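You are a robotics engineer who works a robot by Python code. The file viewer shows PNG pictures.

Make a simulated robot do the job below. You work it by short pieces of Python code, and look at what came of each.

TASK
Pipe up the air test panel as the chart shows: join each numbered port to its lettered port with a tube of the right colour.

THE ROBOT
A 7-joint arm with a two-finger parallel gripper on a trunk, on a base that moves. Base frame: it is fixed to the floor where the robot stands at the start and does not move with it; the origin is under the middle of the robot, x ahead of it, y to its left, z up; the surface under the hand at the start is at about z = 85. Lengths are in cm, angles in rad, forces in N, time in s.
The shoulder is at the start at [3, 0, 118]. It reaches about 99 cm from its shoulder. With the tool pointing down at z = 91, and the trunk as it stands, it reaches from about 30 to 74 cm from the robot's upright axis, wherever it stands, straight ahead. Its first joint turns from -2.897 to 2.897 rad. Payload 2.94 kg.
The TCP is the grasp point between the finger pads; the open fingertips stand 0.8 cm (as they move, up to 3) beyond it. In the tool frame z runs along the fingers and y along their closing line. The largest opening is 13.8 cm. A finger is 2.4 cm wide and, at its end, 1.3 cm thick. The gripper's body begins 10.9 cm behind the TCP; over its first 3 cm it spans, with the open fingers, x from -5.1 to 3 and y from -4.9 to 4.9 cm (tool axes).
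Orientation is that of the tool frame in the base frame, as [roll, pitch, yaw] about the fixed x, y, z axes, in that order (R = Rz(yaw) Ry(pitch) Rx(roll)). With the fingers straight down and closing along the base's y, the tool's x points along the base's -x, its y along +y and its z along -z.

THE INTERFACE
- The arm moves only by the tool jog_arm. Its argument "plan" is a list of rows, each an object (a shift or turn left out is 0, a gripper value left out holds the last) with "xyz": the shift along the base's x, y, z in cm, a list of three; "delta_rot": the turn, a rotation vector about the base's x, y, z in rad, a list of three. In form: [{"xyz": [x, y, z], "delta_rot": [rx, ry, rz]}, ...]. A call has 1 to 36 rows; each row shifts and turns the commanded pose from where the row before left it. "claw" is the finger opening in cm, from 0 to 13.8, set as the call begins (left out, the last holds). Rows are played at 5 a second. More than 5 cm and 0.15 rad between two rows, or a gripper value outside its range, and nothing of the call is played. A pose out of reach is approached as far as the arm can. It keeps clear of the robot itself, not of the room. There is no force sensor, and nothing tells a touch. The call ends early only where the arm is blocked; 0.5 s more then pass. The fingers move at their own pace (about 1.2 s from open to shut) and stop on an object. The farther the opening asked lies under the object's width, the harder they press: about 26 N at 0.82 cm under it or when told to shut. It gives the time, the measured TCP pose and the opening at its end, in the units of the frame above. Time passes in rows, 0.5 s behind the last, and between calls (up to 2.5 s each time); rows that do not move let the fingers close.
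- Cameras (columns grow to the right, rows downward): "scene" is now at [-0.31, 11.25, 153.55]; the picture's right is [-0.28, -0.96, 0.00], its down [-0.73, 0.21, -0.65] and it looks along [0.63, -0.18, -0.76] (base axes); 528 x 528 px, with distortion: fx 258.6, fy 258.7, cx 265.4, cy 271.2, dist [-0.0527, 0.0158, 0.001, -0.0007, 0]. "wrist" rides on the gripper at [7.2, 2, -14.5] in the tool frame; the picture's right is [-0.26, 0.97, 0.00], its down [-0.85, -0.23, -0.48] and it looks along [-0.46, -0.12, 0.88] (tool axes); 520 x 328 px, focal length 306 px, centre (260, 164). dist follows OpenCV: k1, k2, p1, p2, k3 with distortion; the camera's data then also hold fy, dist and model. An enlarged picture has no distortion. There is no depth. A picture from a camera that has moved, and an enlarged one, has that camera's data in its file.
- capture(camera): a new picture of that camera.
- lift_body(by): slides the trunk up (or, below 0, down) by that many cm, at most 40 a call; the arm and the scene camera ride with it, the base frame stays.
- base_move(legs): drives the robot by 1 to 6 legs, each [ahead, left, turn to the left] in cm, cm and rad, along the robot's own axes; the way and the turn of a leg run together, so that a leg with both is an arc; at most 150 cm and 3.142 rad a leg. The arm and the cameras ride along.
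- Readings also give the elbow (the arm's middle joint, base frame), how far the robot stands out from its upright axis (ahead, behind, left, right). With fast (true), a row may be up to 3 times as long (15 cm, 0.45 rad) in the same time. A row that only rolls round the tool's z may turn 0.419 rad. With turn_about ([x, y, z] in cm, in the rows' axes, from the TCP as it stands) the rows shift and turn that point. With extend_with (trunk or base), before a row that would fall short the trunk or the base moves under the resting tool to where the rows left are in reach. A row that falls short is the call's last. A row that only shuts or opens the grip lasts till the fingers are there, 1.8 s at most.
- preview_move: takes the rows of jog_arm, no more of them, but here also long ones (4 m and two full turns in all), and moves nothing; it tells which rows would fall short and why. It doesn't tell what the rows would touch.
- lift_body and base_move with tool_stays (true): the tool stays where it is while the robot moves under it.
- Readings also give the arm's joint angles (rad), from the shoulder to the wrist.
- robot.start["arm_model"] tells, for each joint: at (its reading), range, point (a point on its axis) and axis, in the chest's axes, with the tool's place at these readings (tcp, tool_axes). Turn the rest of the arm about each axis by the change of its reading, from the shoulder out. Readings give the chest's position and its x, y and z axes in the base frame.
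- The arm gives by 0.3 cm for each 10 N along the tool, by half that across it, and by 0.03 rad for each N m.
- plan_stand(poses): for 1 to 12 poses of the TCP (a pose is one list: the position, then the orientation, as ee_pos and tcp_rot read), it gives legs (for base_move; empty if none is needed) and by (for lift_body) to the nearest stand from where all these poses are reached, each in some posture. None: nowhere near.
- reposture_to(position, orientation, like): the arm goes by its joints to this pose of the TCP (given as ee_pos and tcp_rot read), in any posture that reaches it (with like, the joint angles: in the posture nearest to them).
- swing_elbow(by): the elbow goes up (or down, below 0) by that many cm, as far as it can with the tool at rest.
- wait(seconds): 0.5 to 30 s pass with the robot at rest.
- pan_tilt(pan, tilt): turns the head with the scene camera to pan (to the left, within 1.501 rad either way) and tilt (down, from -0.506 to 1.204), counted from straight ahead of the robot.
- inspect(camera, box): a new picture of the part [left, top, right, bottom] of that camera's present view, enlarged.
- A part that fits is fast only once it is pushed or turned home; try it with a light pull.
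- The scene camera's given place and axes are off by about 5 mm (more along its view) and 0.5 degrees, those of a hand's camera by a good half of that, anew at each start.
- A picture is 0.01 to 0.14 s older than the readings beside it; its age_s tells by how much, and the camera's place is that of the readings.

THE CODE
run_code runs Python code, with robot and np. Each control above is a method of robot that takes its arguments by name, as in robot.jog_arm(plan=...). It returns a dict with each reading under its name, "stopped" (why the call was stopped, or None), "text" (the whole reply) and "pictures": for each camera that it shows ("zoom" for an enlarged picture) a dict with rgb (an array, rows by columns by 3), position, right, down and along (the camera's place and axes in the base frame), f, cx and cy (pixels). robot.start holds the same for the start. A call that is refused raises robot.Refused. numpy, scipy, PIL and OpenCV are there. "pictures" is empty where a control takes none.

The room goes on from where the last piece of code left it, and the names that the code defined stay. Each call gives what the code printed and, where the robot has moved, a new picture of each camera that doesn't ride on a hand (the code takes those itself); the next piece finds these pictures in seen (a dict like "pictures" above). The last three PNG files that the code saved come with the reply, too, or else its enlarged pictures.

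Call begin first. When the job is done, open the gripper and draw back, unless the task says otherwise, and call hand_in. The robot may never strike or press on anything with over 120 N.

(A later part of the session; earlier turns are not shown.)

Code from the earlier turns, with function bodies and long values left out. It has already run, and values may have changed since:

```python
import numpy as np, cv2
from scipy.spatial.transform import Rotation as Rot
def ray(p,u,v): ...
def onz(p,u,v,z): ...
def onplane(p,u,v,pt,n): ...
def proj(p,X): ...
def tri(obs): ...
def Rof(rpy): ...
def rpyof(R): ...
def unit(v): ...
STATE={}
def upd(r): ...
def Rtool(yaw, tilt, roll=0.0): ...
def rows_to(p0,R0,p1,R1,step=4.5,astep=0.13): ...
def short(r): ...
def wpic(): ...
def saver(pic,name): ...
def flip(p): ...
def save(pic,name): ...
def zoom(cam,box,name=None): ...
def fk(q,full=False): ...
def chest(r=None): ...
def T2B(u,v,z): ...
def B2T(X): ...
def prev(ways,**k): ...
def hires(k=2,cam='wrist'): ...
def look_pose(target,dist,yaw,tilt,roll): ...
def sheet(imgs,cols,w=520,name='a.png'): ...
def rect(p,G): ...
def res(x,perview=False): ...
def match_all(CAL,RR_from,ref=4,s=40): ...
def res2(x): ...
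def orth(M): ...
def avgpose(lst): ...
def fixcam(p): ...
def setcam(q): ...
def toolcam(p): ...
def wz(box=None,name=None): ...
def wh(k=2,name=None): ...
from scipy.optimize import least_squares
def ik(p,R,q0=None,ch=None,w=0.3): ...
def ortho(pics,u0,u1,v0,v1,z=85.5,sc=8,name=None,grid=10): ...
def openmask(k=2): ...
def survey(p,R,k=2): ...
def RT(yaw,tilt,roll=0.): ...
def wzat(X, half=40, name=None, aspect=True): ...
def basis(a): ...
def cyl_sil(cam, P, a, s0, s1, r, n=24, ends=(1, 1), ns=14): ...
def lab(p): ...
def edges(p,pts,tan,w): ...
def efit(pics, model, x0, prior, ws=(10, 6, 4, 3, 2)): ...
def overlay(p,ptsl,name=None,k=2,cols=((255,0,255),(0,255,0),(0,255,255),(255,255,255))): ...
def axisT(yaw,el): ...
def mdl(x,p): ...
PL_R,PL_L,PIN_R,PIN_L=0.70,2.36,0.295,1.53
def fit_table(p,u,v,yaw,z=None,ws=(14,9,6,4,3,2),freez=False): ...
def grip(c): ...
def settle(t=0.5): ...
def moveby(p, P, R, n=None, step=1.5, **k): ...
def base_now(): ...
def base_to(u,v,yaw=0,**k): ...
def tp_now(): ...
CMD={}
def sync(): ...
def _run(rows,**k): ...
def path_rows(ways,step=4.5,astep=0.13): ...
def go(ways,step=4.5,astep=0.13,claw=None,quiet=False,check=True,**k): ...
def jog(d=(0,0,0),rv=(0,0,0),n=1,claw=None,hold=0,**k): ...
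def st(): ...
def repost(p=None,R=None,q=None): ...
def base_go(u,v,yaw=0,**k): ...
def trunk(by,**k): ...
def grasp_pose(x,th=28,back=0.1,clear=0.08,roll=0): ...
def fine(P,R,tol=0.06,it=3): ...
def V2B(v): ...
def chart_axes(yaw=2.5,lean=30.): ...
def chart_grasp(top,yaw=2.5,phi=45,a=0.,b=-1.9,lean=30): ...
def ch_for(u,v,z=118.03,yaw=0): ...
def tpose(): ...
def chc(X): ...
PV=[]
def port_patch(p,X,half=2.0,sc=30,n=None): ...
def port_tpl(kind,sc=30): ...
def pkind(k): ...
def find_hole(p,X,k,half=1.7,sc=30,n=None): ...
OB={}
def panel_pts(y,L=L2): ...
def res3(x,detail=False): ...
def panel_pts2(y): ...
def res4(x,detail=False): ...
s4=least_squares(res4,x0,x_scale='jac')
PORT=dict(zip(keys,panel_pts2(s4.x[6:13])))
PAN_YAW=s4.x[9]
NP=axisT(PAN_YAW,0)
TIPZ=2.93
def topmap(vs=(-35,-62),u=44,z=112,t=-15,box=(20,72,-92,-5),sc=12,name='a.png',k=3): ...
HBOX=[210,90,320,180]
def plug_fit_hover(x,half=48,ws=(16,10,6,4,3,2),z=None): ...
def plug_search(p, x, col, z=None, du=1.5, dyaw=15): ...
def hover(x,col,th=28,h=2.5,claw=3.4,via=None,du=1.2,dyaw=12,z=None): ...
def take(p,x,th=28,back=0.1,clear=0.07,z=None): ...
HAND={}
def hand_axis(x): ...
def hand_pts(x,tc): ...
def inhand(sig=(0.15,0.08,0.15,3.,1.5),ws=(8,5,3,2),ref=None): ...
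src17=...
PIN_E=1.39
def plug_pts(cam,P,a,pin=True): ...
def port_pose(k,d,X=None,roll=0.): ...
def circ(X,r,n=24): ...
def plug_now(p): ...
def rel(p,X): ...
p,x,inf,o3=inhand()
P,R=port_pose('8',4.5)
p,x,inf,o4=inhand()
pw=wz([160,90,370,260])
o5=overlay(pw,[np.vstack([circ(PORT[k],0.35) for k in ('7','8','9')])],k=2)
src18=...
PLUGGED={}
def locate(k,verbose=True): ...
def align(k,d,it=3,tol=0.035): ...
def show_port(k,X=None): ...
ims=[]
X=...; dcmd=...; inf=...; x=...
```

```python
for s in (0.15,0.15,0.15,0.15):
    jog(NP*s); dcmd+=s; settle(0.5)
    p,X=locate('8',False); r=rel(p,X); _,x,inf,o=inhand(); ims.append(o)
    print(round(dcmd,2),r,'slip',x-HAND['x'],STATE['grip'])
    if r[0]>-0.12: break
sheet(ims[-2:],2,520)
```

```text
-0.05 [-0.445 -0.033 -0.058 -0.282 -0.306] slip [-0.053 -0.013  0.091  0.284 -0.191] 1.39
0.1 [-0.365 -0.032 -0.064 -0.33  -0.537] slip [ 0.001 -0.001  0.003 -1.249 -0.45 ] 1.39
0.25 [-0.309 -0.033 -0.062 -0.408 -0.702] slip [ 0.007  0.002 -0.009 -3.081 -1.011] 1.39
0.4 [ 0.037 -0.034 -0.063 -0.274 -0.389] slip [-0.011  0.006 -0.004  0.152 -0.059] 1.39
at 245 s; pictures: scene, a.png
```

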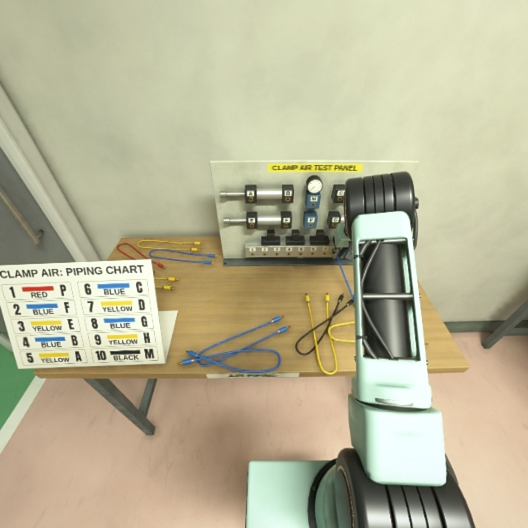

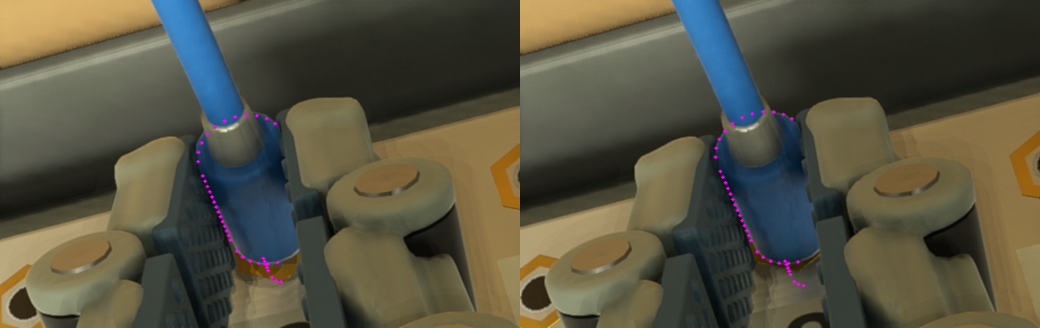

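```python
jog(-NP*0.65,n=2); dcmd-=0.65; settle()
p,X=locate('8',False); r=rel(p,X); print('pull',round(dcmd,2),r)
jog(NP*0.28); dcmd+=0.28; settle()
p,X=locate('8',False); r=rel(p,X); print('neutral',round(dcmd,2),r)
grip(2.4); settle(); PLUGGED['8']='blue'
o1=wz(HBOX)['rgb']
go([(CMD['p']+T2B(-1.5,0,2.2),None),(CMD['p']+T2B(-4,0,6),None)],step=1.5); 
m=survey(T2B(52,-64,104),RT(0,10),k=2); save(flip(m),'a.png'); save(dict(rgb=o1),'b.png')
```

```text
pull -0.25 [ 0.037 -0.037 -0.033 -0.349  0.386]
neutral 0.03 [ 0.037 -0.036 -0.035 -0.346  0.165]
t 249.6 T [ 61.53 -59.46  99.71] grip 2.38 q [ 0.03  0.77 -0.33  1.48  0.72  0.52 -0.78] elbowT [ 21. -47. 142.]
at 251 s; pictures: scene, a.png, b.png
```

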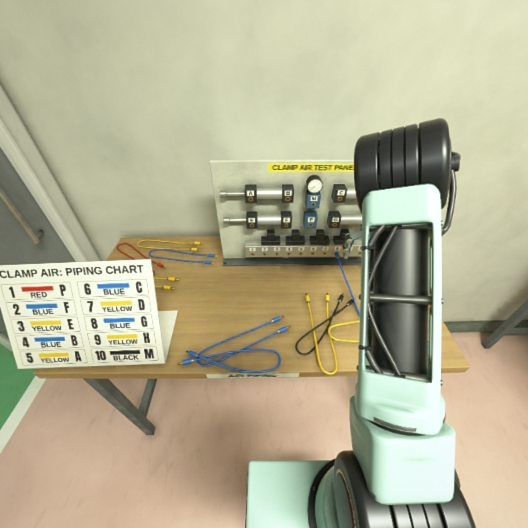

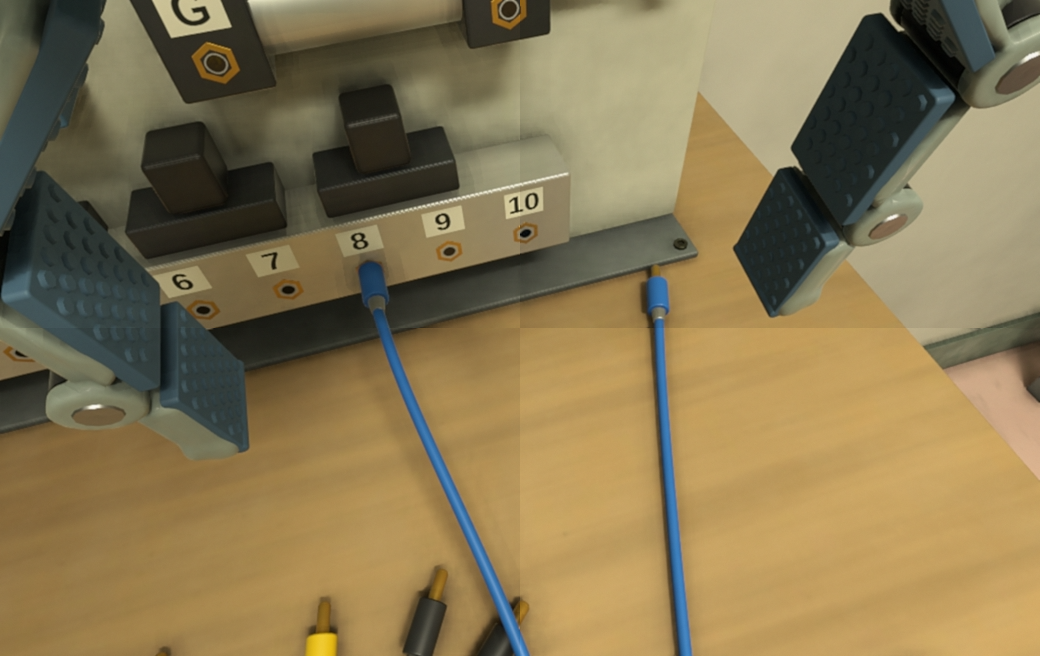

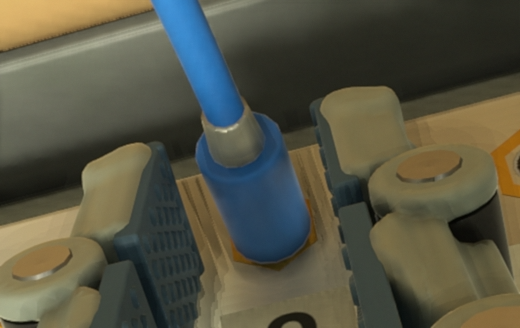

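```python
d2=s4.x[13:61].reshape(8,6)
PVc=[]
for p,d in zip(PV,d2):
    q=dict(p); q['tp']=p['tp']+d[:3]; q['tR']=Rot.from_rotvec(d[3:]).as_matrix()@p['tR']; PVc.append(setcam(q))
LABT={}
for k,X in PORT.items():
    Xl=X+[0,0,2.1]; best=None
    for i,p in enumerate(PVc):
        if i not in [o[0] for o in OB[k]]: continue
        C=np.array([Xl+a*basis(NP)[1]+[0,0,b] for a in (-1.6,0,1.6) for b in (-1.2,0,1.2)]); uv=proj(p,C)
        if (uv<3).any() or (uv[:,0]>1557).any() or (uv[:,1]>981).any() or p['mask'][uv[:,1].astype(int),uv[:,0].astype(int)].any(): continue
        dv=Xl-p['position']; sc=(unit(dv)@NP)/np.linalg.norm(dv)
        if best is None or sc>best[0]: best=(sc,i)
    if best is None: print('no label',k); continue
    im=port_patch(PVc[best[1]],Xl,1.5,30,NP)[0]
    LABT[k]=im[12:78,2:88].astype(np.float32).mean(2)
src19=r'''
def find_label(p,k,half=2.1,sc=30):
    Xl=PORT[k]+[0,0,2.1]; im,g,e1,e2=port_patch(p,Xl,half,sc,NP); T=LABT[k]
    m=cv2.matchTemplate(im.astype(np.float32).mean(2),T,cv2.TM_CCOEFF_NORMED);_,mx,_,(a,b)=cv2.minMaxLoc(m)
    if not(0<a<m.shape[1]-1 and 0<b<m.shape[0]-1): return None,0
    dx=(m[b,a-1]-m[b,a+1])/(2*(m[b,a-1]-2*m[b,a]+m[b,a+1]));dy=(m[b-1,a]-m[b+1,a])/(2*(m[b-1,a]-2*m[b,a]+m[b+1,a]))
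    return Xl-((a+dx+T.shape[1]/2)/sc-half)*e1-((b+dy+T.shape[0]/2)/sc-half)*e2,mx
def locate(k,verbose=True,p=None):
    p=p or wh(2); H,W=p['rgb'].shape[:2]; O=[]
    def vis(X,m):
        uv=proj(p,X)[0]; return m<uv[0]<W-m and m<uv[1]<H-m and (X-p['position'])@p['along']>5
    for j,X in PORT.items():
        if j not in PLUGGED and vis(X,25):
            Y,sc=find_hole(p,X,j,half=1.3,n=NP)
            if sc>0.85: O.append((j,X,proj(p,Y)[0],0.2))
        if j in LABT and vis(X+[0,0,2.1],35):
            Y,sc=find_label(p,j)
            if sc>0.88: O.append(('l'+j,X+[0,0,2.1],proj(p,Y)[0],0.3))
    c=p['tp']
    def T(x,X): return c+x[:3]+Rot.from_rotvec(x[3:]).apply(X-c)
    if O:
        Xs=np.array([o[1] for o in O]);U=np.array([o[2] for o in O]);S=np.array([o[3] for o in O])[:,None]
        s=least_squares(lambda x:np.concatenate([((proj(p,T(x,Xs))-U)/S).ravel(),x[:3]/0.07,x[3:]/0.0015]),np.zeros(6),loss='soft_l1',x_scale='jac'); X=T(s.x,PORT[k]); e=np.abs(proj(p,T(s.x,Xs))-U).max()
    else: X=PORT[k]; e=0
    p['nfeat']=len(O)
    if verbose: print(' loc',k,','.join(o[0] for o in O),B2T(X-PORT[k]),'res',round(e,2),'rel',rel(p,X) if 'x' in HAND else '')
    return p,X
def measure(k):
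    settle(0.5); p,X=locate(k,False); return rel(p,X)
def hand_update(show=True):
    p,x,inf,o=inhand(ref=HAND['x0'],sig=(0.08,0.08,0.08,1.5,1.0)); print(' hand',x,'d',x-HAND['x0'],inf,STATE['grip']); HAND['x']=x; return o
def insert(k,col,release=True,maxpush=0.85):
    p,X=align(k,2.0,it=4,tol=0.05); o=show_port(k,X); d=rel(p,X)[0]
    jog(NP*(-0.75-d),n=8); dc=-0.75; r=measure(k); print(' in',dc,r)
    if r[0]<-1.12:
        jog(-NP*1.3,n=3); print('did not enter'); return False,[o,wz(HBOX)['rgb']]
    jog(NP*1.15,n=8); dc=0.4; r=measure(k); print(' push',dc,r)
    while r[0]<-0.1 and dc<maxpush-0.01:
        jog(NP*0.15); dc+=0.15; r=measure(k); print(' push',round(dc,2),r)
    o2=wz(HBOX)['rgb']
    if r[0]<-0.1:
        jog(NP*(r[0]-dc),n=2); print('not home'); return False,[o,o2]
    home=r[0]; jog(NP*(home-0.28-dc),n=3); r=measure(k); print(' pull',r)
    ok=r[0]>home-0.08
    jog(NP*0.28)
    if ok and release:
        grip(2.4); PLUGGED[k]=col; o2=wz(HBOX)['rgb']; HAND.clear()
        go([(CMD['p']+T2B(-1.5,0,2.2),None),(CMD['p']+T2B(-5,0,7),None)],step=1.5,quiet=True)
    print('RESULT',k,ok); return ok,[o,o2]
'''
open('lib19.py','w').write(src19); exec(src19)
HAND.clear()
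locate('8',p=m)
ms=topmap(vs=(-62,),u=42,z=114,t=-12,box=(20,72,-92,-35),sc=14)
```

```text
loc 8 6,l6,7,l7,l8,9,l9,10,l10,G [0.007 0.056 0.022] res 0.2 rel
at 253 s; pictures: scene, a.png
```

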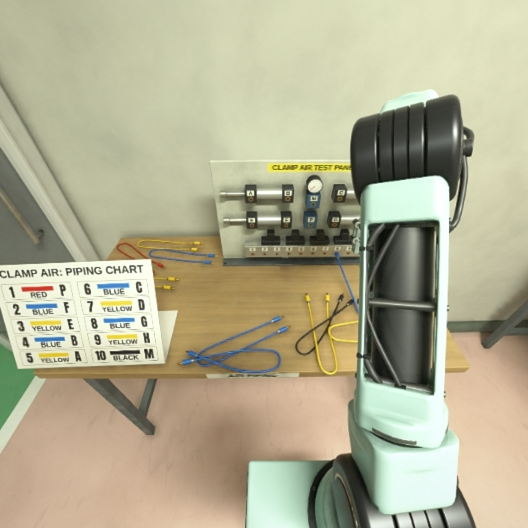

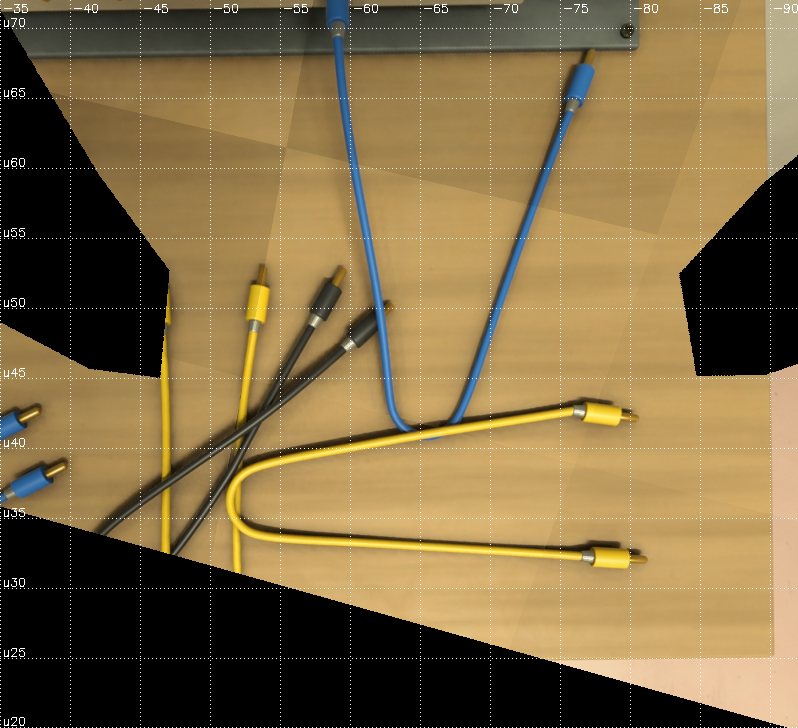

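```python
ph,xh,o=hover((66.9,-76.9,-20),'blue',th=33,claw=2.8,via=[(T2B(56,-72,102),RT(-15,30))]); st(); save(dict(rgb=o),'a.png')
```

```text
hover [ 66.782 -76.77   85.58  -20.465] search 0.55 {'n': 70, 'inl': 0.9, 'med': 0.16}
t 256.5 T [ 64.1  -75.8   90.31] grip 2.77 q [ 0.2   1.1  -0.39  1.19  0.86  0.41 -0.65] elbowT [ 26. -54. 131.]
at 256 s; pictures: scene, a.png
```

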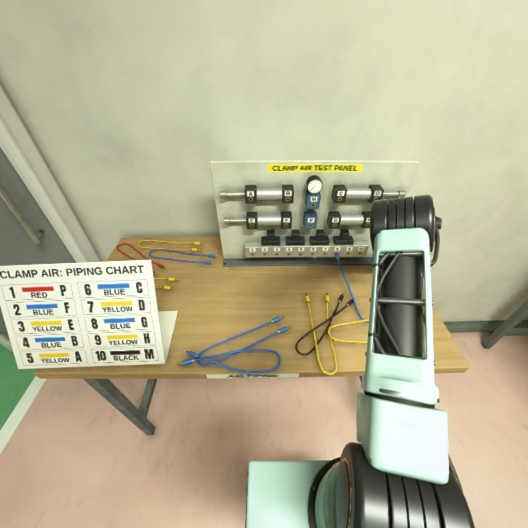

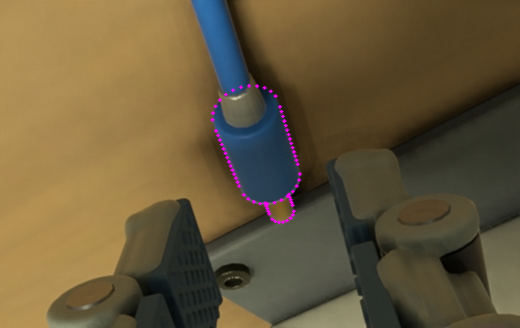

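```python
HY=-0.035
o1=take(ph,xh,th=33)
go([(CMD['p']+T2B(-1.5,0,2),None)],step=1,quiet=True); settle(); o2=hand_update()
P,R=port_pose('G',5)
go([(T2B(58,-72,98),RT(-10,33)),(P,R)],step=2.5); settle(); o3=hand_update()
sheet([o1,o2,o3],3,400)
```

```text
low [ 66.819 -76.819  85.58  -20.542] {'n': 63, 'inl': 0.97, 'med': 0.28}
 down [ 66.846 -76.737  85.653 -20.626  -0.517] {'n': 63, 'inl': 0.95, 'med': 0.15} err [0.167 0.175 0.12 ]
 tool [-0.745 -0.122  3.514] [-0.836 -0.002  0.549] grip 1.41
 hand [ -0.738  -0.039   3.54  -33.687  -0.511] d [ 0.007 -0.004  0.027 -0.378 -0.511] {'n': 33, 'inl': 0.76, 'med': 0.38} 1.41
t 264.5 T [ 60.77 -56.04 106.64] grip 1.41 q [-0.03  0.6  -0.32  1.58  0.67  0.49 -0.74] elbowT [ 16. -46. 145.]
 hand [ -0.736  -0.026   3.534 -33.586  -0.201] d [ 0.009  0.009  0.02  -0.277 -0.201] {'n': 31, 'inl': 0.87, 'med': 0.19} 1.41
at 265 s; pictures: scene, a.png
```

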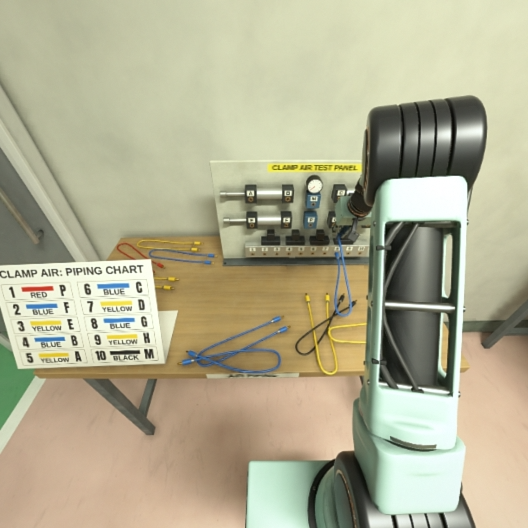

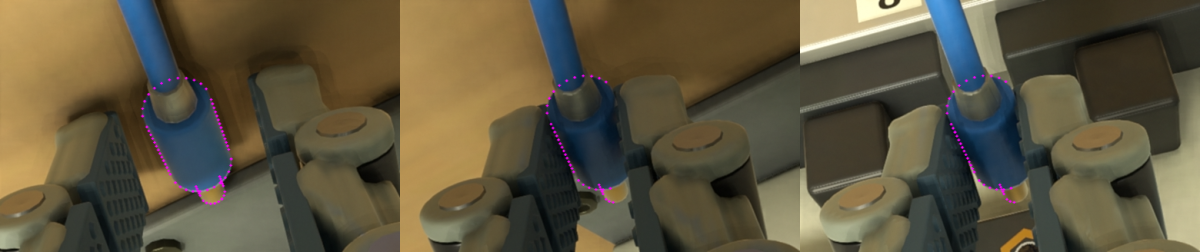

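```python
ok,ims=insert('G','blue'); sheet(ims,2,400)
```

```text
loc G 4,l4,5,l5,6,l6,7,l7,l8,9,l9,10,l10,H,lH,P,lP,M,lM [-0.06   0.034  0.106] res 0.46 rel [-4.905  0.312 -0.069  0.243 -0.189]
 loc G 6,l6,7,l7,9,l9,10,l10,H,lH,P,lP,M,lM [-0.05  -0.023  0.029] res 0.48 rel [-2.078 -0.032  0.051 -0.189  0.22 ]
 loc G 6,l6,7,l7,9,l9,10,l10,H,lH,P,lP,M,lM [-0.05   0.074  0.089] res 0.49 rel [-1.992  0.009  0.106  0.353 -0.216]
 loc G 6,l6,7,l7,9,l9,10,l10,H,lH,P,lP,M,lM [-0.022  0.037  0.11 ] res 0.49 rel [-1.975 -0.028 -0.071 -0.102  0.265]
 in -0.75 [-0.916 -0.008 -0.065  0.004 -0.606]
 push 0.4 [ 0.028 -0.055 -0.115 -0.042 -0.665]
 pull [ 0.027 -0.058 -0.105 -0.089  0.039]
RESULT G True
at 279 s; pictures: scene, a.png
```

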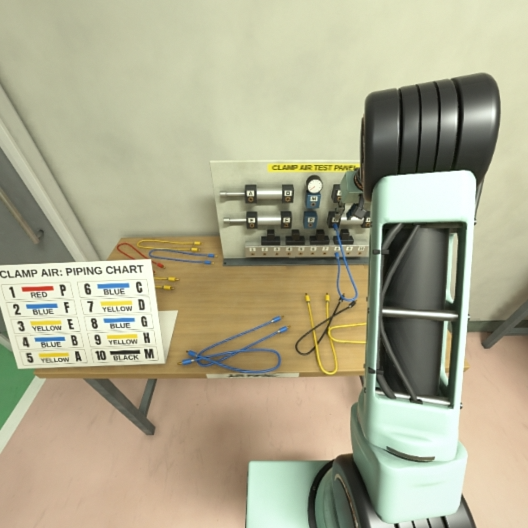

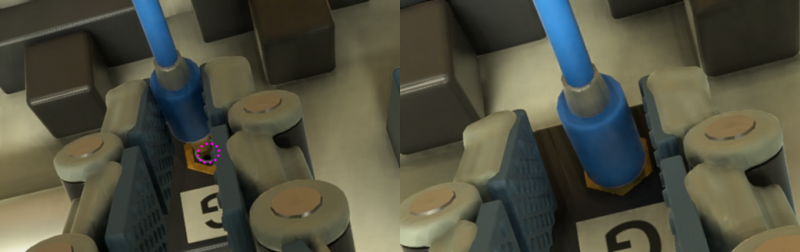

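```python
src20=r'''
BIAS=np.array([-0.04,-0.07])
def align(k,d,it=3,tol=0.035,roll=None):
    roll=HAND.get('roll',0.)
    n,e1,e2=basis(NP); B=Rot.from_rotvec(NP*np.radians(roll)).apply(BIAS[0]*e1+BIAS[1]*e2)
    for i in range(it):
        settle(0.5); p,X=locate(k,False); r=rel(p,X+B)
        if abs(r[0]+d)<0.2 and max(abs(r[1]),abs(r[2]))<tol and max(abs(r[3:]))<0.7 or i==it-1: break
        P,R=port_pose(k,d,X+B,roll)
        g=1.0 if i==0 else 0.7
        moveby(p,p['tp']+g*(P-p['tp']),Rot.from_rotvec(g*Rot.from_matrix(R@p['tR'].T).as_rotvec()).as_matrix()@p['tR'],step=0.8)
    print(' aligned',k,'it',i,'feat',p['nfeat'],B2T(X-PORT[k]),r)
    return p,X
'''
open('lib20.py','w').write(src20); exec(src20)
src19=src19.replace("go([(CMD['p']+T2B(-1.5,0,2.2),None),(CMD['p']+T2B(-5,0,7),None)],step=1.5,quiet=True)","zt=CMD['R'][:,2]; go([(CMD['p']-2.7*zt-0.3*NP,None),(CMD['p']-8*zt-1.5*NP,None)],step=1.5,quiet=True)").replace("it=4,tol=0.05","it=5,tol=0.05")
open('lib19.py','w').write(src19); exec(src19)
go([(T2B(50,-62,116),RT(0,15))],claw=13.8)
ms=topmap(vs=(-62,),u=42,z=114,t=-12,box=(20,72,-92,-35),sc=12)
m=survey(T2B(48,-82,104),RT(75,40),k=2); save(flip(m),'b.png'); st()
```

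```text
t 280.6 T [ 49.89 -61.88 115.89] grip 13.8 q [-0.07  0.46 -0.54  1.45  0.38  1.06 -0.55] elbowT [ 12. -46. 149.]
Traceback (most recent call last):
  File "code65", line 21, in <module>
    m=survey(T2B(48,-82,104),RT(75,40),k=2); save(flip(m),'b.png'); st()
RuntimeError: preview: would fall short: row 12 (row 12: the arm is stretched; short by 1.5 cm and 0.105 rad; no clear posture reaches the last pose from here; it does with the base 7.1 cm ahead and -7.1 to the left; it does with the tool turned by [0.0, -0.401, -0.332] rad about the base axes; with extend_with the robot looks for a place from which the rows are in reach)
at 282 s; pictures: scene, a.png
```

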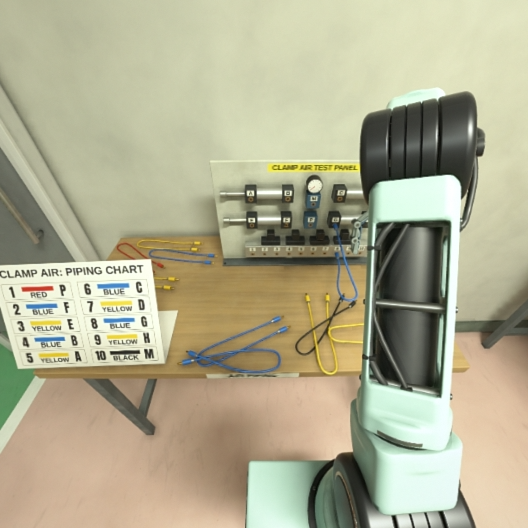

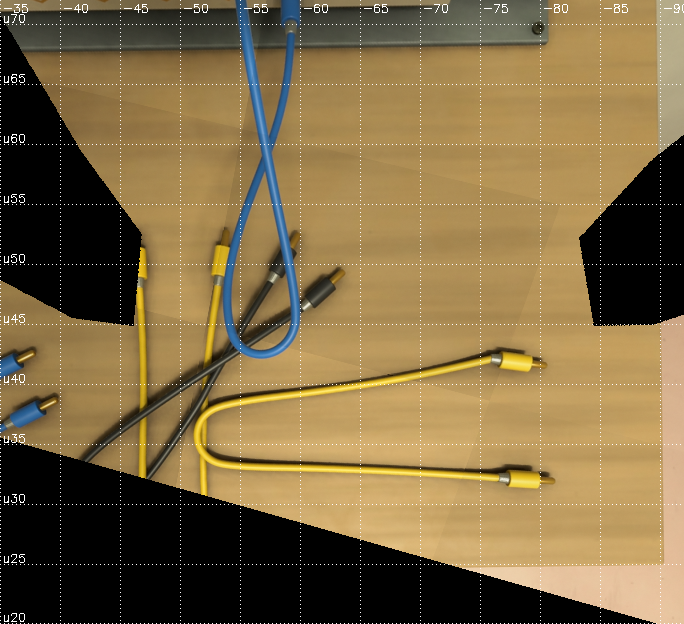

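```python
go([(T2B(45,-40,112),RT(-40,15))],quiet=True)
m=survey(T2B(50,-32,100),RT(-82,40),k=2); save(flip(m),'b.png'); st()
```

```text
t 286.7 T [ 50.11 -31.91  99.93] grip 13.8 q [-0.98  1.14 -0.92  1.19  0.15  1.25  1.75] elbowT [ 14. -20. 131.]
at 287 s; pictures: scene, b.png
```

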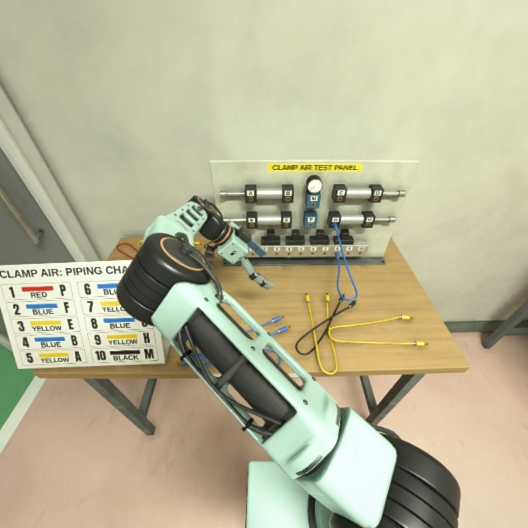

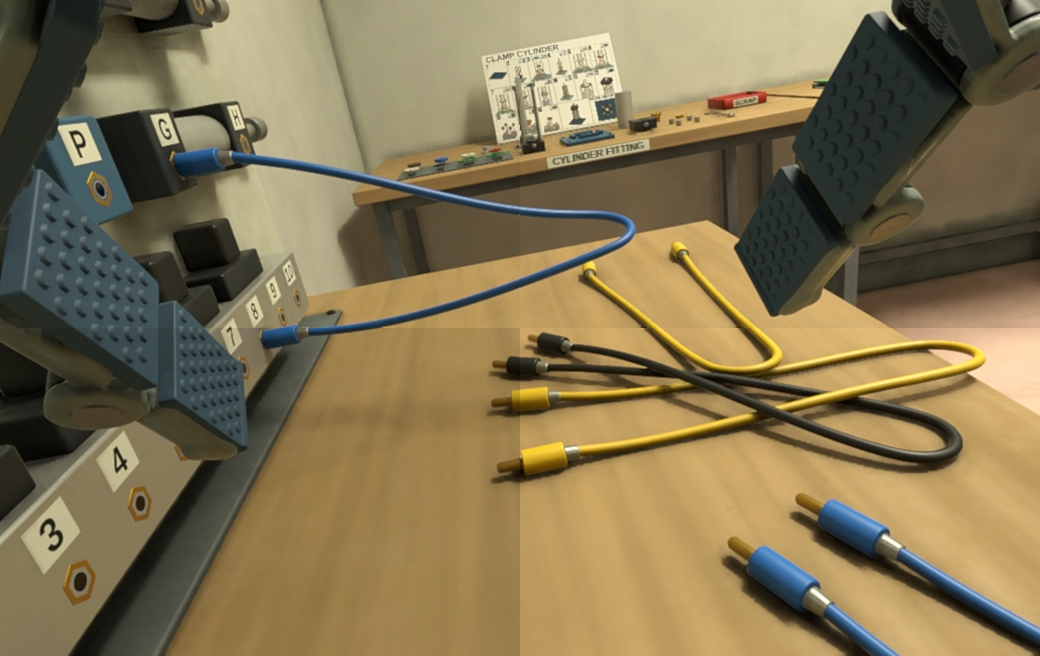

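```python
src21=r'''
BOXES={'chart':((22,46),(-4.5,41),(84,112.5)),'panel':((68.0,90),(-82,-13.5),(84,125.5)),'wall':((88,120),(-200,200),(0,300)),'table':((23,89),(-90.5,34.5),(70,84.85))}
def hand_spheres(P,R):
    L=[((0,0,-8),3.6),((0,2.2,-14),3.9),((0,-2.2,-14),3.9),((-3,0,-15),2.6),((8,2,-15.3),3.0),((0,0,-21),4.0),((0,0,-27.2),5.5)]
    return [(P+R@np.array(c,float),r) for c,r in L]
def clearance(P,R):
    out=(1e9,None)
    for i,(c,r) in enumerate(hand_spheres(P,R)):
        t=B2T(c)
        for n,b in BOXES.items():
            d=np.linalg.norm([max(b[j][0]-t[j],0,t[j]-b[j][1]) for j in range(3)])-r
            if d<out[0]: out=(round(float(d),1),n,i)
    return out
def path_clear(ways):
    p,R=CMD['p'],CMD['R']; worst=(1e9,)
    for w in path_rows(ways,2.,0.08):
        p=p+np.array(w['xyz']);R=Rot.from_rotvec(w['delta_rot']).as_matrix()@R; c=clearance(p,R)
        if c[0]<worst[0]: worst=(*c,np.round(B2T(p),1))
    return worst
if '_go0' not in globals(): _go0=go
def go(ways,minclear=0.8,**k):
    c=path_clear(ways)
    if c[0]<minclear: raise RuntimeError('clearance '+str(c))
    return _go0(ways,**k)
'''
open('lib21.py','w').write(src21); exec(src21)
print(clearance(CMD['p'],CMD['R']),clearance(*(lambda R:(PORT['8']-R@np.array([-1.06,0,3.5]),R))(RT(0.8,28))))
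go([(T2B(44,-40,116),RT(-70,20)),(T2B(42,-70,112),RT(-90,25))],claw=3.4)
ph,xh,o=hover((41.8,-79.3,-98),'yellow'); st(); save(dict(rgb=o),'a.png')
```

```text
(7.8, 'chart', 6) (2.4, 'panel', 0)
t 289.5 T [ 41.95 -69.6  112.07] grip 3.43 q [-0.46  0.62 -1.02  1.62  0.15  0.98  1.08] elbowT [ 15. -38. 146.]
hover [ 41.674 -79.089  85.58  -97.604] search 0.54 {'n': 68, 'inl': 0.76, 'med': 0.23}
t 292.3 T [ 42.43 -76.36  90.77] grip 3.43 q [-0.22  1.04 -0.83  1.6   0.36  0.64  1.16] elbowT [ 25. -41. 134.]
at 292 s; pictures: scene, a.png
```

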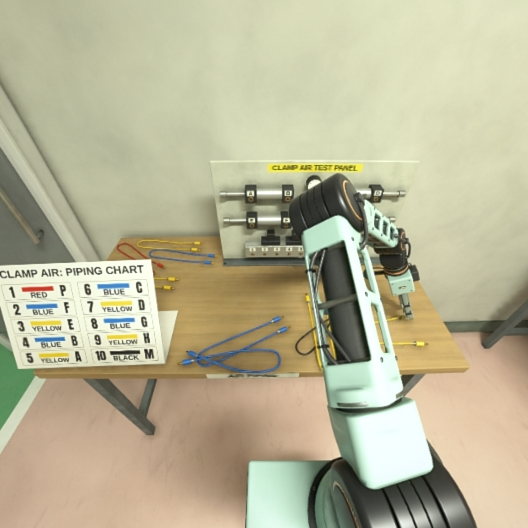

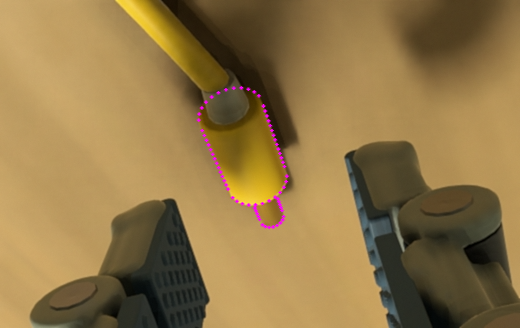

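```python
src22=r'''
def take(p,x,th=28,back=0.12,clear=0.07,z=None):
    P,R=grasp_pose(x,th,back,clear)
    moveby(p,P+[0,0,0.7],R); settle()
    p=wz(HBOX); x1,inf,pts=fit_table(p,x[0],x[1],x[3],z=z,ws=(8,5,3,2)); print(' low',x1[:4],inf)
    P,R=grasp_pose(x1,th,back,clear); moveby(p,P,R,n=2); settle()
    for i in range(3):
        p=wz(HBOX); x2,inf,pts=fit_table(p,x1[0],x1[1],x1[3],z=z,ws=(6,4,3,2),freez=True)
        xm=x2.copy(); 
        Pt=p['tR'].T@(T2B(*x2[:3])-p['tp']); at=p['tR'].T@axisT(x2[3],0)
        P2,R2=grasp_pose(x2,th,back,clear); e=P2-p['tp']; ea=e@axisT(x2[3],0)
        print(' down',x2,inf,'e',B2T(e))
        if i==2 or (abs(ea)<0.1 and e[2]>-0.1 and np.linalg.norm(e[:2])<0.25): break
        jog(e*0.7); settle()
    o=overlay(p,[pts],k=1); HAND.clear(); HAND['open']=p
    grip(0); settle(0.5)
    HAND['x']=np.array([Pt[0],HY,Pt[2],np.degrees(np.arctan2(-at[2],-at[0])),0.]); HAND['x0']=HAND['x'].copy()
    t=np.radians(-HAND['x'][3]); print(' tool',Pt,'ahead of finger',round((-Pt[0]-1.2)*np.cos(t)+(Pt[2]-TIPZ)*np.sin(t),2),'grip',STATE['grip'])
    if not 1.25<STATE['grip']<1.55: raise RuntimeError('bad grip')
    return o
def plug_at(u,v,z,yaw,roll=0.,pitch=0.):
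    x=HAND['x']; R=RT(yaw,-x[3]+pitch); R=Rot.from_rotvec(axisT(yaw,0)*np.radians(roll)).as_matrix()@R
    return T2B(u,v,z)-R@np.array(x[:3]),R
def side(name='b.png',box=(150,130,450,400),pan=None,tilt=None):
    if pan is not None: robot.pan_tilt(pan=pan,tilt=tilt)
    return zoom('scene',box,name)
'''
open('lib22.py','w').write(src22); exec(src22)
o1=take(ph,xh)
jog((0,0,2),n=2); settle(); o2=hand_update()
HAND['roll']=20
go([plug_at(48,-79,91.5,-60),plug_at(57,-72,91.5,-10,15),port_pose('9',4.5,roll=20)],step=2.5); settle(); o3=hand_update()
sheet([o1,o2,o3],3,400); save(flip(wz()),'b.png')
```

```text
low [ 41.659 -79.108  85.58  -97.611] {'n': 69, 'inl': 0.72, 'med': 0.35}
 down [ 41.574 -79.016  85.649 -97.669  -0.927] {'n': 68, 'inl': 0.91, 'med': 0.21} e [ 0.098  0.245 -0.007]
 down [ 41.699 -78.951  85.652 -97.628  -1.004] {'n': 68, 'inl': 0.87, 'med': 0.19} e [ 0.106  0.089 -0.012]
 down [ 41.608 -78.999  85.655 -97.712  -1.044] {'n': 68, 'inl': 0.84, 'med': 0.17} e [ 0.066  0.046 -0.008]
 tool [-1.021  0.061  3.406] ahead of finger 0.07 grip 1.41
 hand [ -1.13   -0.017   3.344 -28.672   0.058] d [-0.109  0.018 -0.063 -0.681  0.058] {'n': 36, 'inl': 0.69, 'med': 0.4} 1.41
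t 303.5 T [ 61.47 -64.32  93.35] grip 1.41 q [ 0.78  1.08  0.59  1.25  0.03  0.61 -0.5 ] elbowT [ 18. -68. 133.]
 hand [ -1.129  -0.032   3.366 -29.071  -0.783] d [-0.107  0.003 -0.04  -1.079 -0.783] {'n': 35, 'inl': 0.89, 'med': 0.27} 1.41
at 304 s; pictures: scene, a.png, b.png
```

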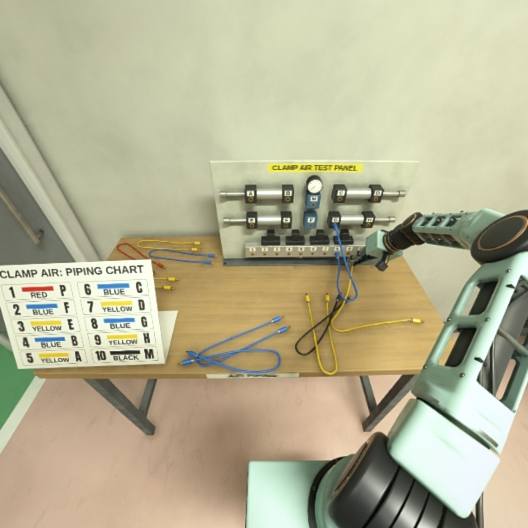

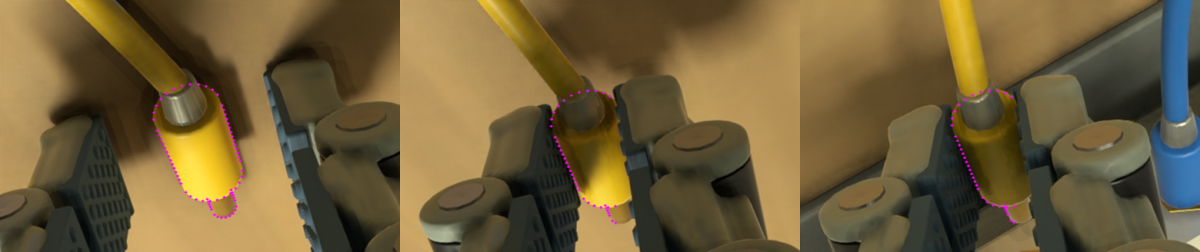

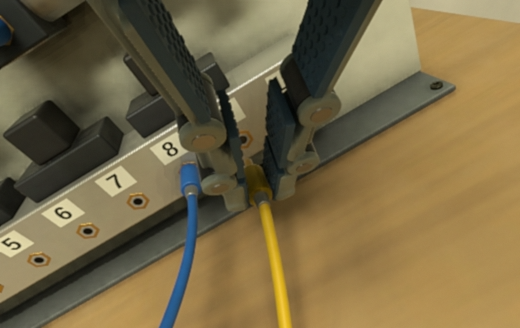

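```python
ok,ims=insert('9','yellow'); sheet(ims,2,400,'b.png')
if ok:
    go([(T2B(52,-72,112),RT(0,15))],quiet=True)
    ms=topmap(vs=(-66,),u=42,z=114,t=-12,box=(20,72,-92,-35),sc=12)
```

```text
aligned 9 it 4 feat 6 [-0.071 -0.044  0.086] [-1.95  -0.024  0.056  0.409  0.09 ]
 in -0.75 [-0.929 -0.014 -0.058  0.426 -0.092]
 push 0.4 [ 0.072  0.009 -0.066  0.459 -0.375]
 pull [ 0.067  0.005 -0.049  0.103  0.108]
RESULT 9 True
at 321 s; pictures: scene, b.png, a.png
```

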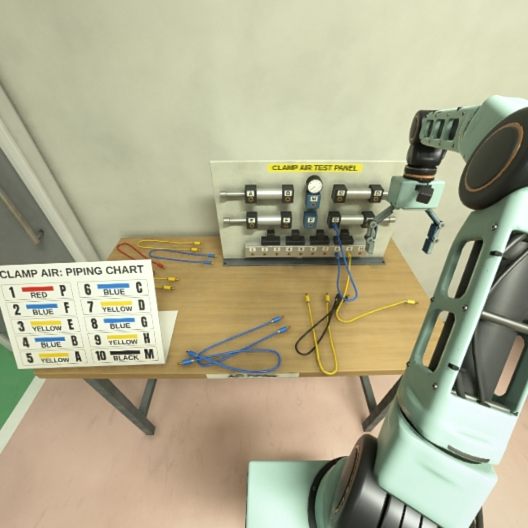

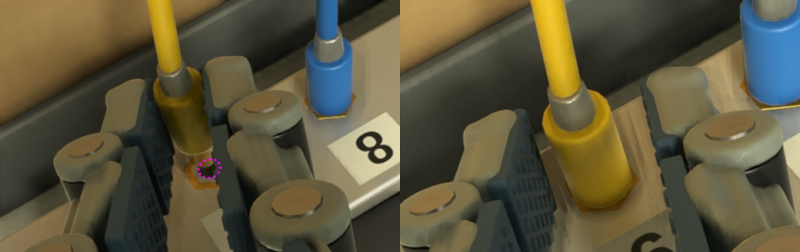

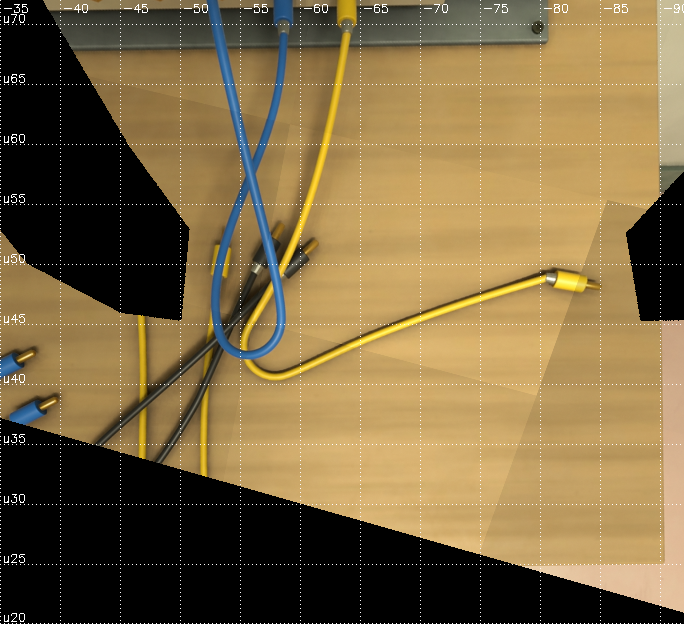

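```python
ph,xh,o=hover((48.5,-83.7,-100),'yellow',via=[(T2B(47,-76,108),RT(-70,20))]); st(); save(dict(rgb=o),'a.png')
```

```text
hover [  48.235  -83.551   85.58  -100.457] search 0.65 {'n': 68, 'inl': 0.82, 'med': 0.31}
t 326.2 T [ 49.28 -80.88  90.64] grip 3.44 q [ 0.25  1.05 -0.22  1.19 -0.38  0.86  1.63] elbowT [ 25. -54. 133.]
at 326 s; pictures: scene, a.png
```

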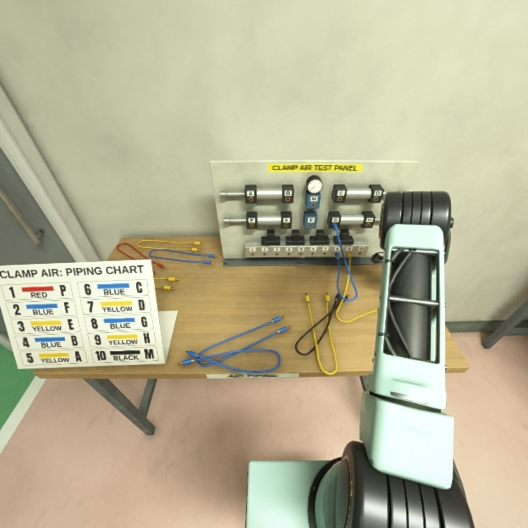

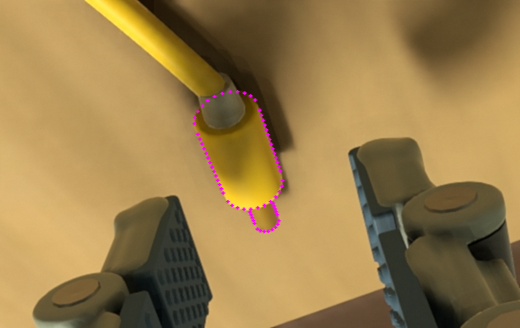

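```python
o1=take(ph,xh)
jog((0,0,2),n=2); settle(); o2=hand_update()
go([plug_at(56,-88,92,-60),plug_at(61,-82,100,-20),port_pose('H',4.5)],step=2.5); settle(); o3=hand_update()
ok,ims=insert('H','yellow'); sheet([o1,o3]+ims,4,320,'b.png')
if ok:
    go([(T2B(50,-66,118),RT(0,15))],quiet=True)
    ms=topmap(vs=(-52,),u=36,z=114,t=-12,box=(20,72,-82,-25),sc=12)
```

```text
low [  48.324  -83.569   85.58  -100.166] {'n': 69, 'inl': 0.83, 'med': 0.41}
 down [  48.332  -83.436   85.678 -100.496   -1.026] {'n': 67, 'inl': 0.9, 'med': 0.19} e [-0.057  0.031 -0.06 ]
 tool [-1.007 -0.068  3.474] ahead of finger 0.09 grip 1.41
 hand [ -1.026  -0.032   3.493 -28.822  -0.789] d [-0.019  0.003  0.019 -0.491 -0.789] {'n': 33, 'inl': 0.7, 'med': 0.69} 1.41
t 335.5 T [ 61.41 -68.16 106.54] grip 1.41 q [ 0.78  0.83  0.69  1.28 -0.44  0.71 -0.15] elbowT [ 15. -64. 140.]
 hand [ -1.014  -0.005   3.521 -29.079  -0.101] d [-0.007  0.03   0.047 -0.748 -0.101] {'n': 35, 'inl': 0.89, 'med': 0.35} 1.41
 aligned H it 4 feat 6 [-0.04   0.034  0.053] [-1.947  0.019 -0.078 -0.025  0.119]
 in -0.75 [-1.     0.011 -0.132  0.035  0.031]
 push 0.4 [-0.374  0.015 -0.125  0.057 -0.707]
 push 0.55 [-0.023  0.009 -0.113  0.096 -0.601]
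 pull [-0.025  0.017 -0.049 -0.098  0.501]
RESULT H True
at 355 s; pictures: scene, b.png, a.png
```

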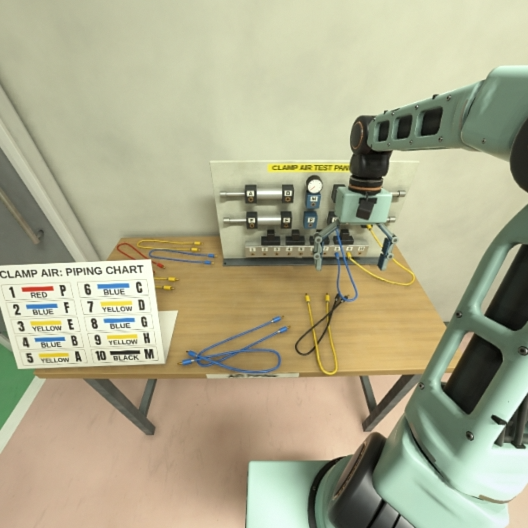

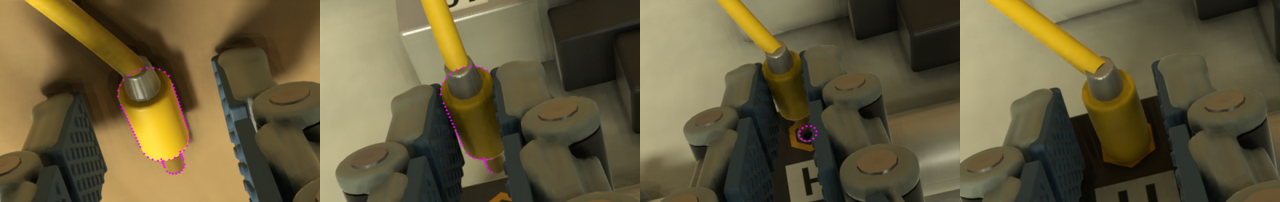

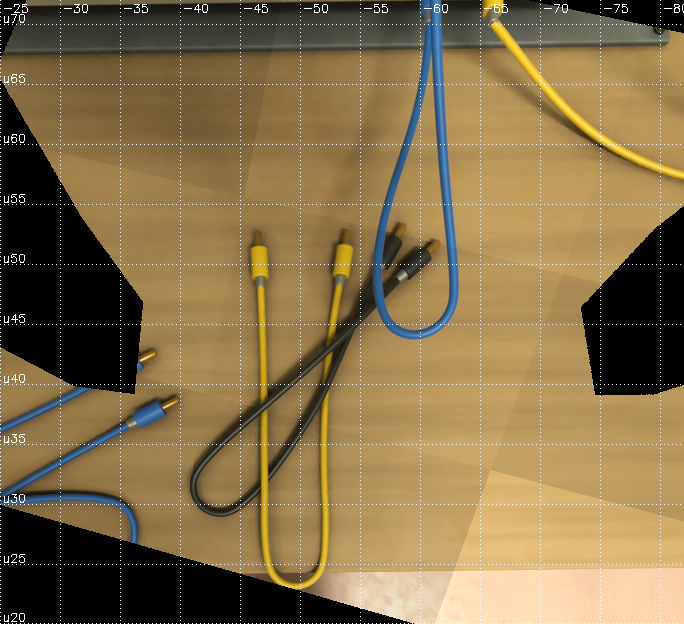

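```python
src23=r'''
def pinch(u,v,yaw,z=87.87,claw=1.9,via=None):
    R=RT(yaw,0);P=T2B(u,v,z)
    go((via or [])+[(P+[0,0,7],R)],claw=claw,quiet=True); go([(P+[0,0,1.3],R)],step=2,quiet=True); fine(P+[0,0,1.3],R)
    p=wz([180,70,340,200]); G=np.array([T2B(u,v,85.2)+R@np.array([a,0,0]) for a in np.arange(-1.2,1.3,0.4)])
    return overlay(p,[G],k=1)
'''
open('lib23.py','w').write(src23); exec(src23)
o=pinch(29.9,-41.7,40); st(); save(dict(rgb=o),'a.png')
```

```text
t 360.9 T [ 29.92 -41.68  89.01] grip 1.93 q [ 0.45  0.61  0.64  2.25 -0.78  0.52  0.11] elbowT [ 15. -54. 145.]
at 361 s; pictures: scene, a.png
```

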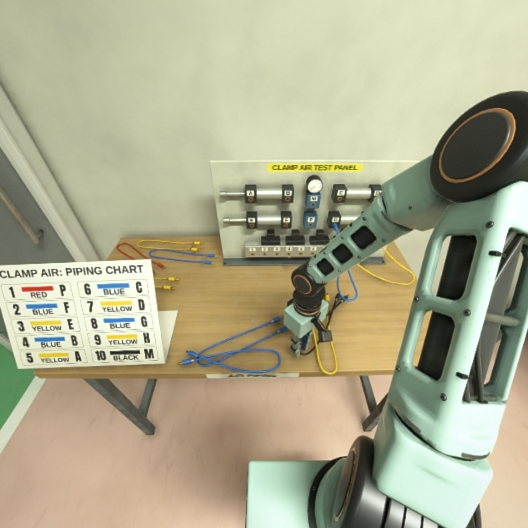

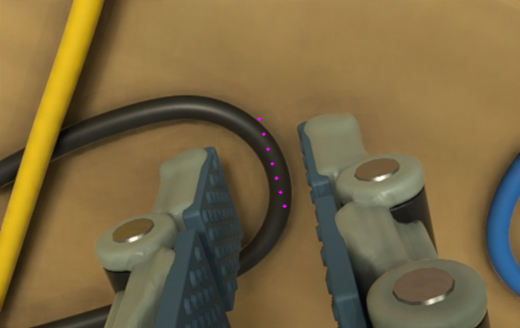

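```python
jog((0,0,-1.3),n=2); grip(0); settle(); st()
go([(T2B(30,-40,91),None),(T2B(32,-28,92),RT(25,0))],step=1.5); 
side('a.png',(180,200,440,420))
```

```text
t 363.2 T [ 29.82 -41.77  87.85] grip 0.44 q [ 0.43  0.65  0.62  2.25 -0.84  0.49  0.17] elbowT [ 16. -54. 145.]
t 366.1 T [ 32.2  -27.82  91.91] grip 0.58 q [ 0.12  0.65  0.67  2.05 -0.65  0.67  0.55] elbowT [ 17. -47. 145.]
at 366 s; pictures: scene, a.png
```

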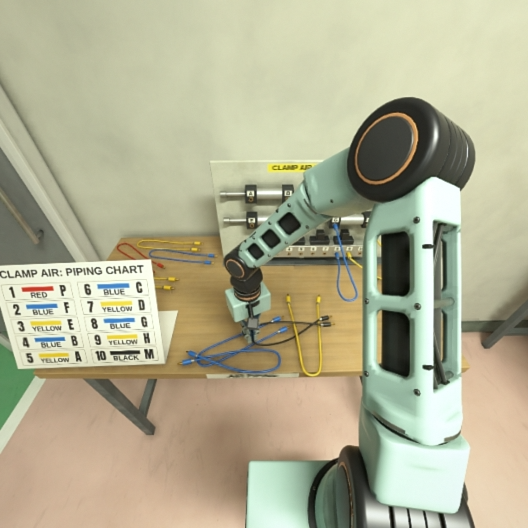

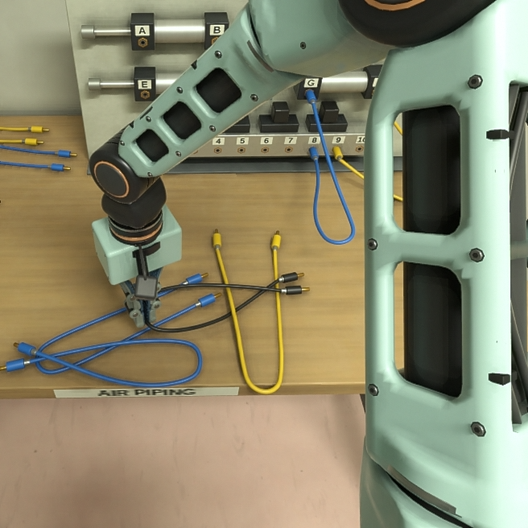

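```python
go([(T2B(37,-17,94),RT(10,0)),(T2B(42,-13.5,95),RT(5,0))],step=1.5); 
side('a.png',(160,200,420,420))
```

```text
t 372.0 T [ 41.72 -13.25  94.98] grip 0.58 q [-0.23  0.89  0.59  1.41 -0.54  1.01  0.84] elbowT [ 22. -37. 138.]
at 372 s; pictures: scene, a.png
```

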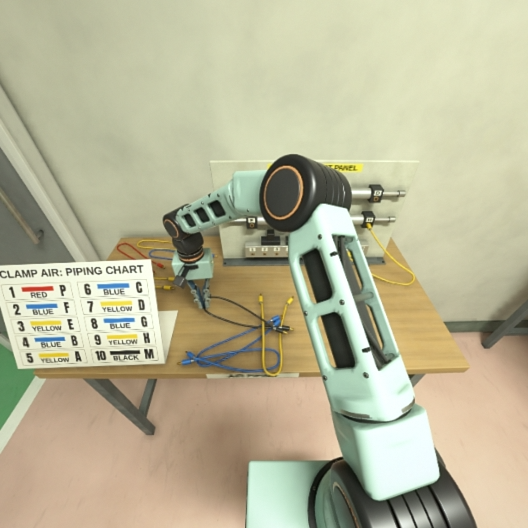

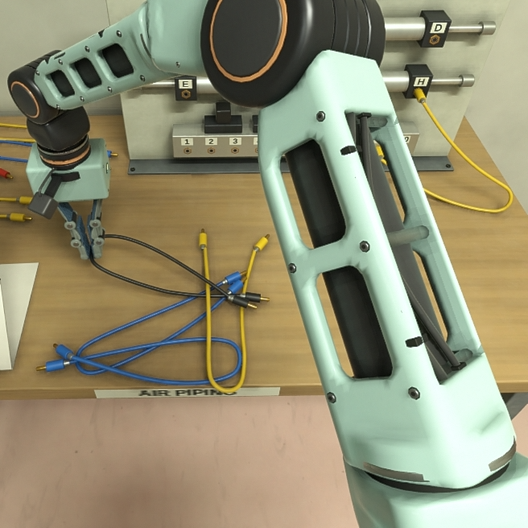

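```python
go([(T2B(46,-14,106),RT(15,0)),(T2B(50,-15,116),RT(25,0))],step=1.5); settle(1)
side('a.png',(160,180,420,420))
```

```text
t 378.2 T [ 49.96 -14.68 115.8 ] grip 0.45 q [-0.28  0.93  0.68  0.67 -0.52  1.66  0.24] elbowT [ 22. -35. 137.]
at 379 s; pictures: scene, a.png
```

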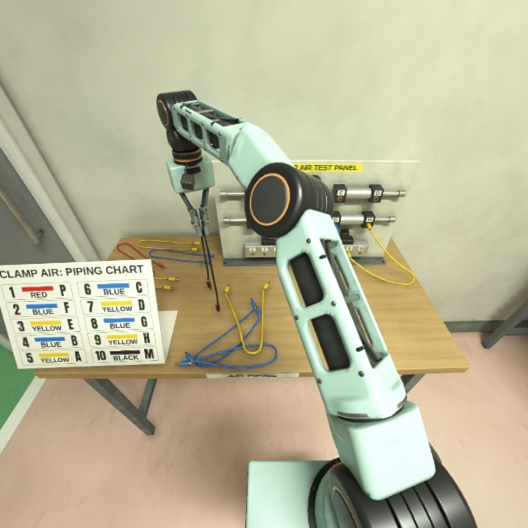

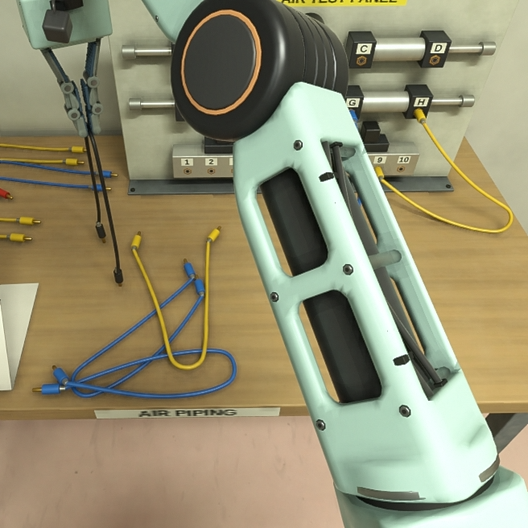

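```python
go([(T2B(45,-17,119.5),RT(15,0)),(T2B(35,-35,120),RT(5,0)),(T2B(34,-78,120),RT(0,0))],step=2); settle(1.5)
go([(T2B(34,-76,114),None),(T2B(33.5,-68,108),None),(T2B(33,-59,98),None),(T2B(33,-54,89),None)],step=1.5)
grip(1.9); go([(T2B(33,-54,98),None)],step=2)
repost(T2B(38,-40,114),RT(0,-10))
ms=topmap(vs=(-28,),u=38,z=114,t=-12,box=(20,72,-62,0),sc=12)
```

```text
t 390.0 T [ 34.1  -77.87 120.  ] grip 0.45 q [ 0.96  0.42  0.42  1.34 -0.17  1.42 -0.55] elbowT [  5. -59. 149.]
t 397.6 T [ 32.99 -53.87  88.92] grip 0.45 q [ 0.47  0.6   0.32  2.12 -0.4   0.48  0.15] elbowT [ 14. -55. 146.]
t 399.7 T [ 32.87 -53.81  97.91] grip 1.92 q [ 0.57  0.39  0.43  2.1  -0.25  0.7   0.02] elbowT [  8. -53. 150.]
t 402.2 T [ 38.08 -40.04 114.02] grip 1.92 q [-0.12  0.36  0.    1.58  0.02  1.37  0.11] elbowT [  9. -44. 150.]
at 404 s; pictures: scene, a.png
```

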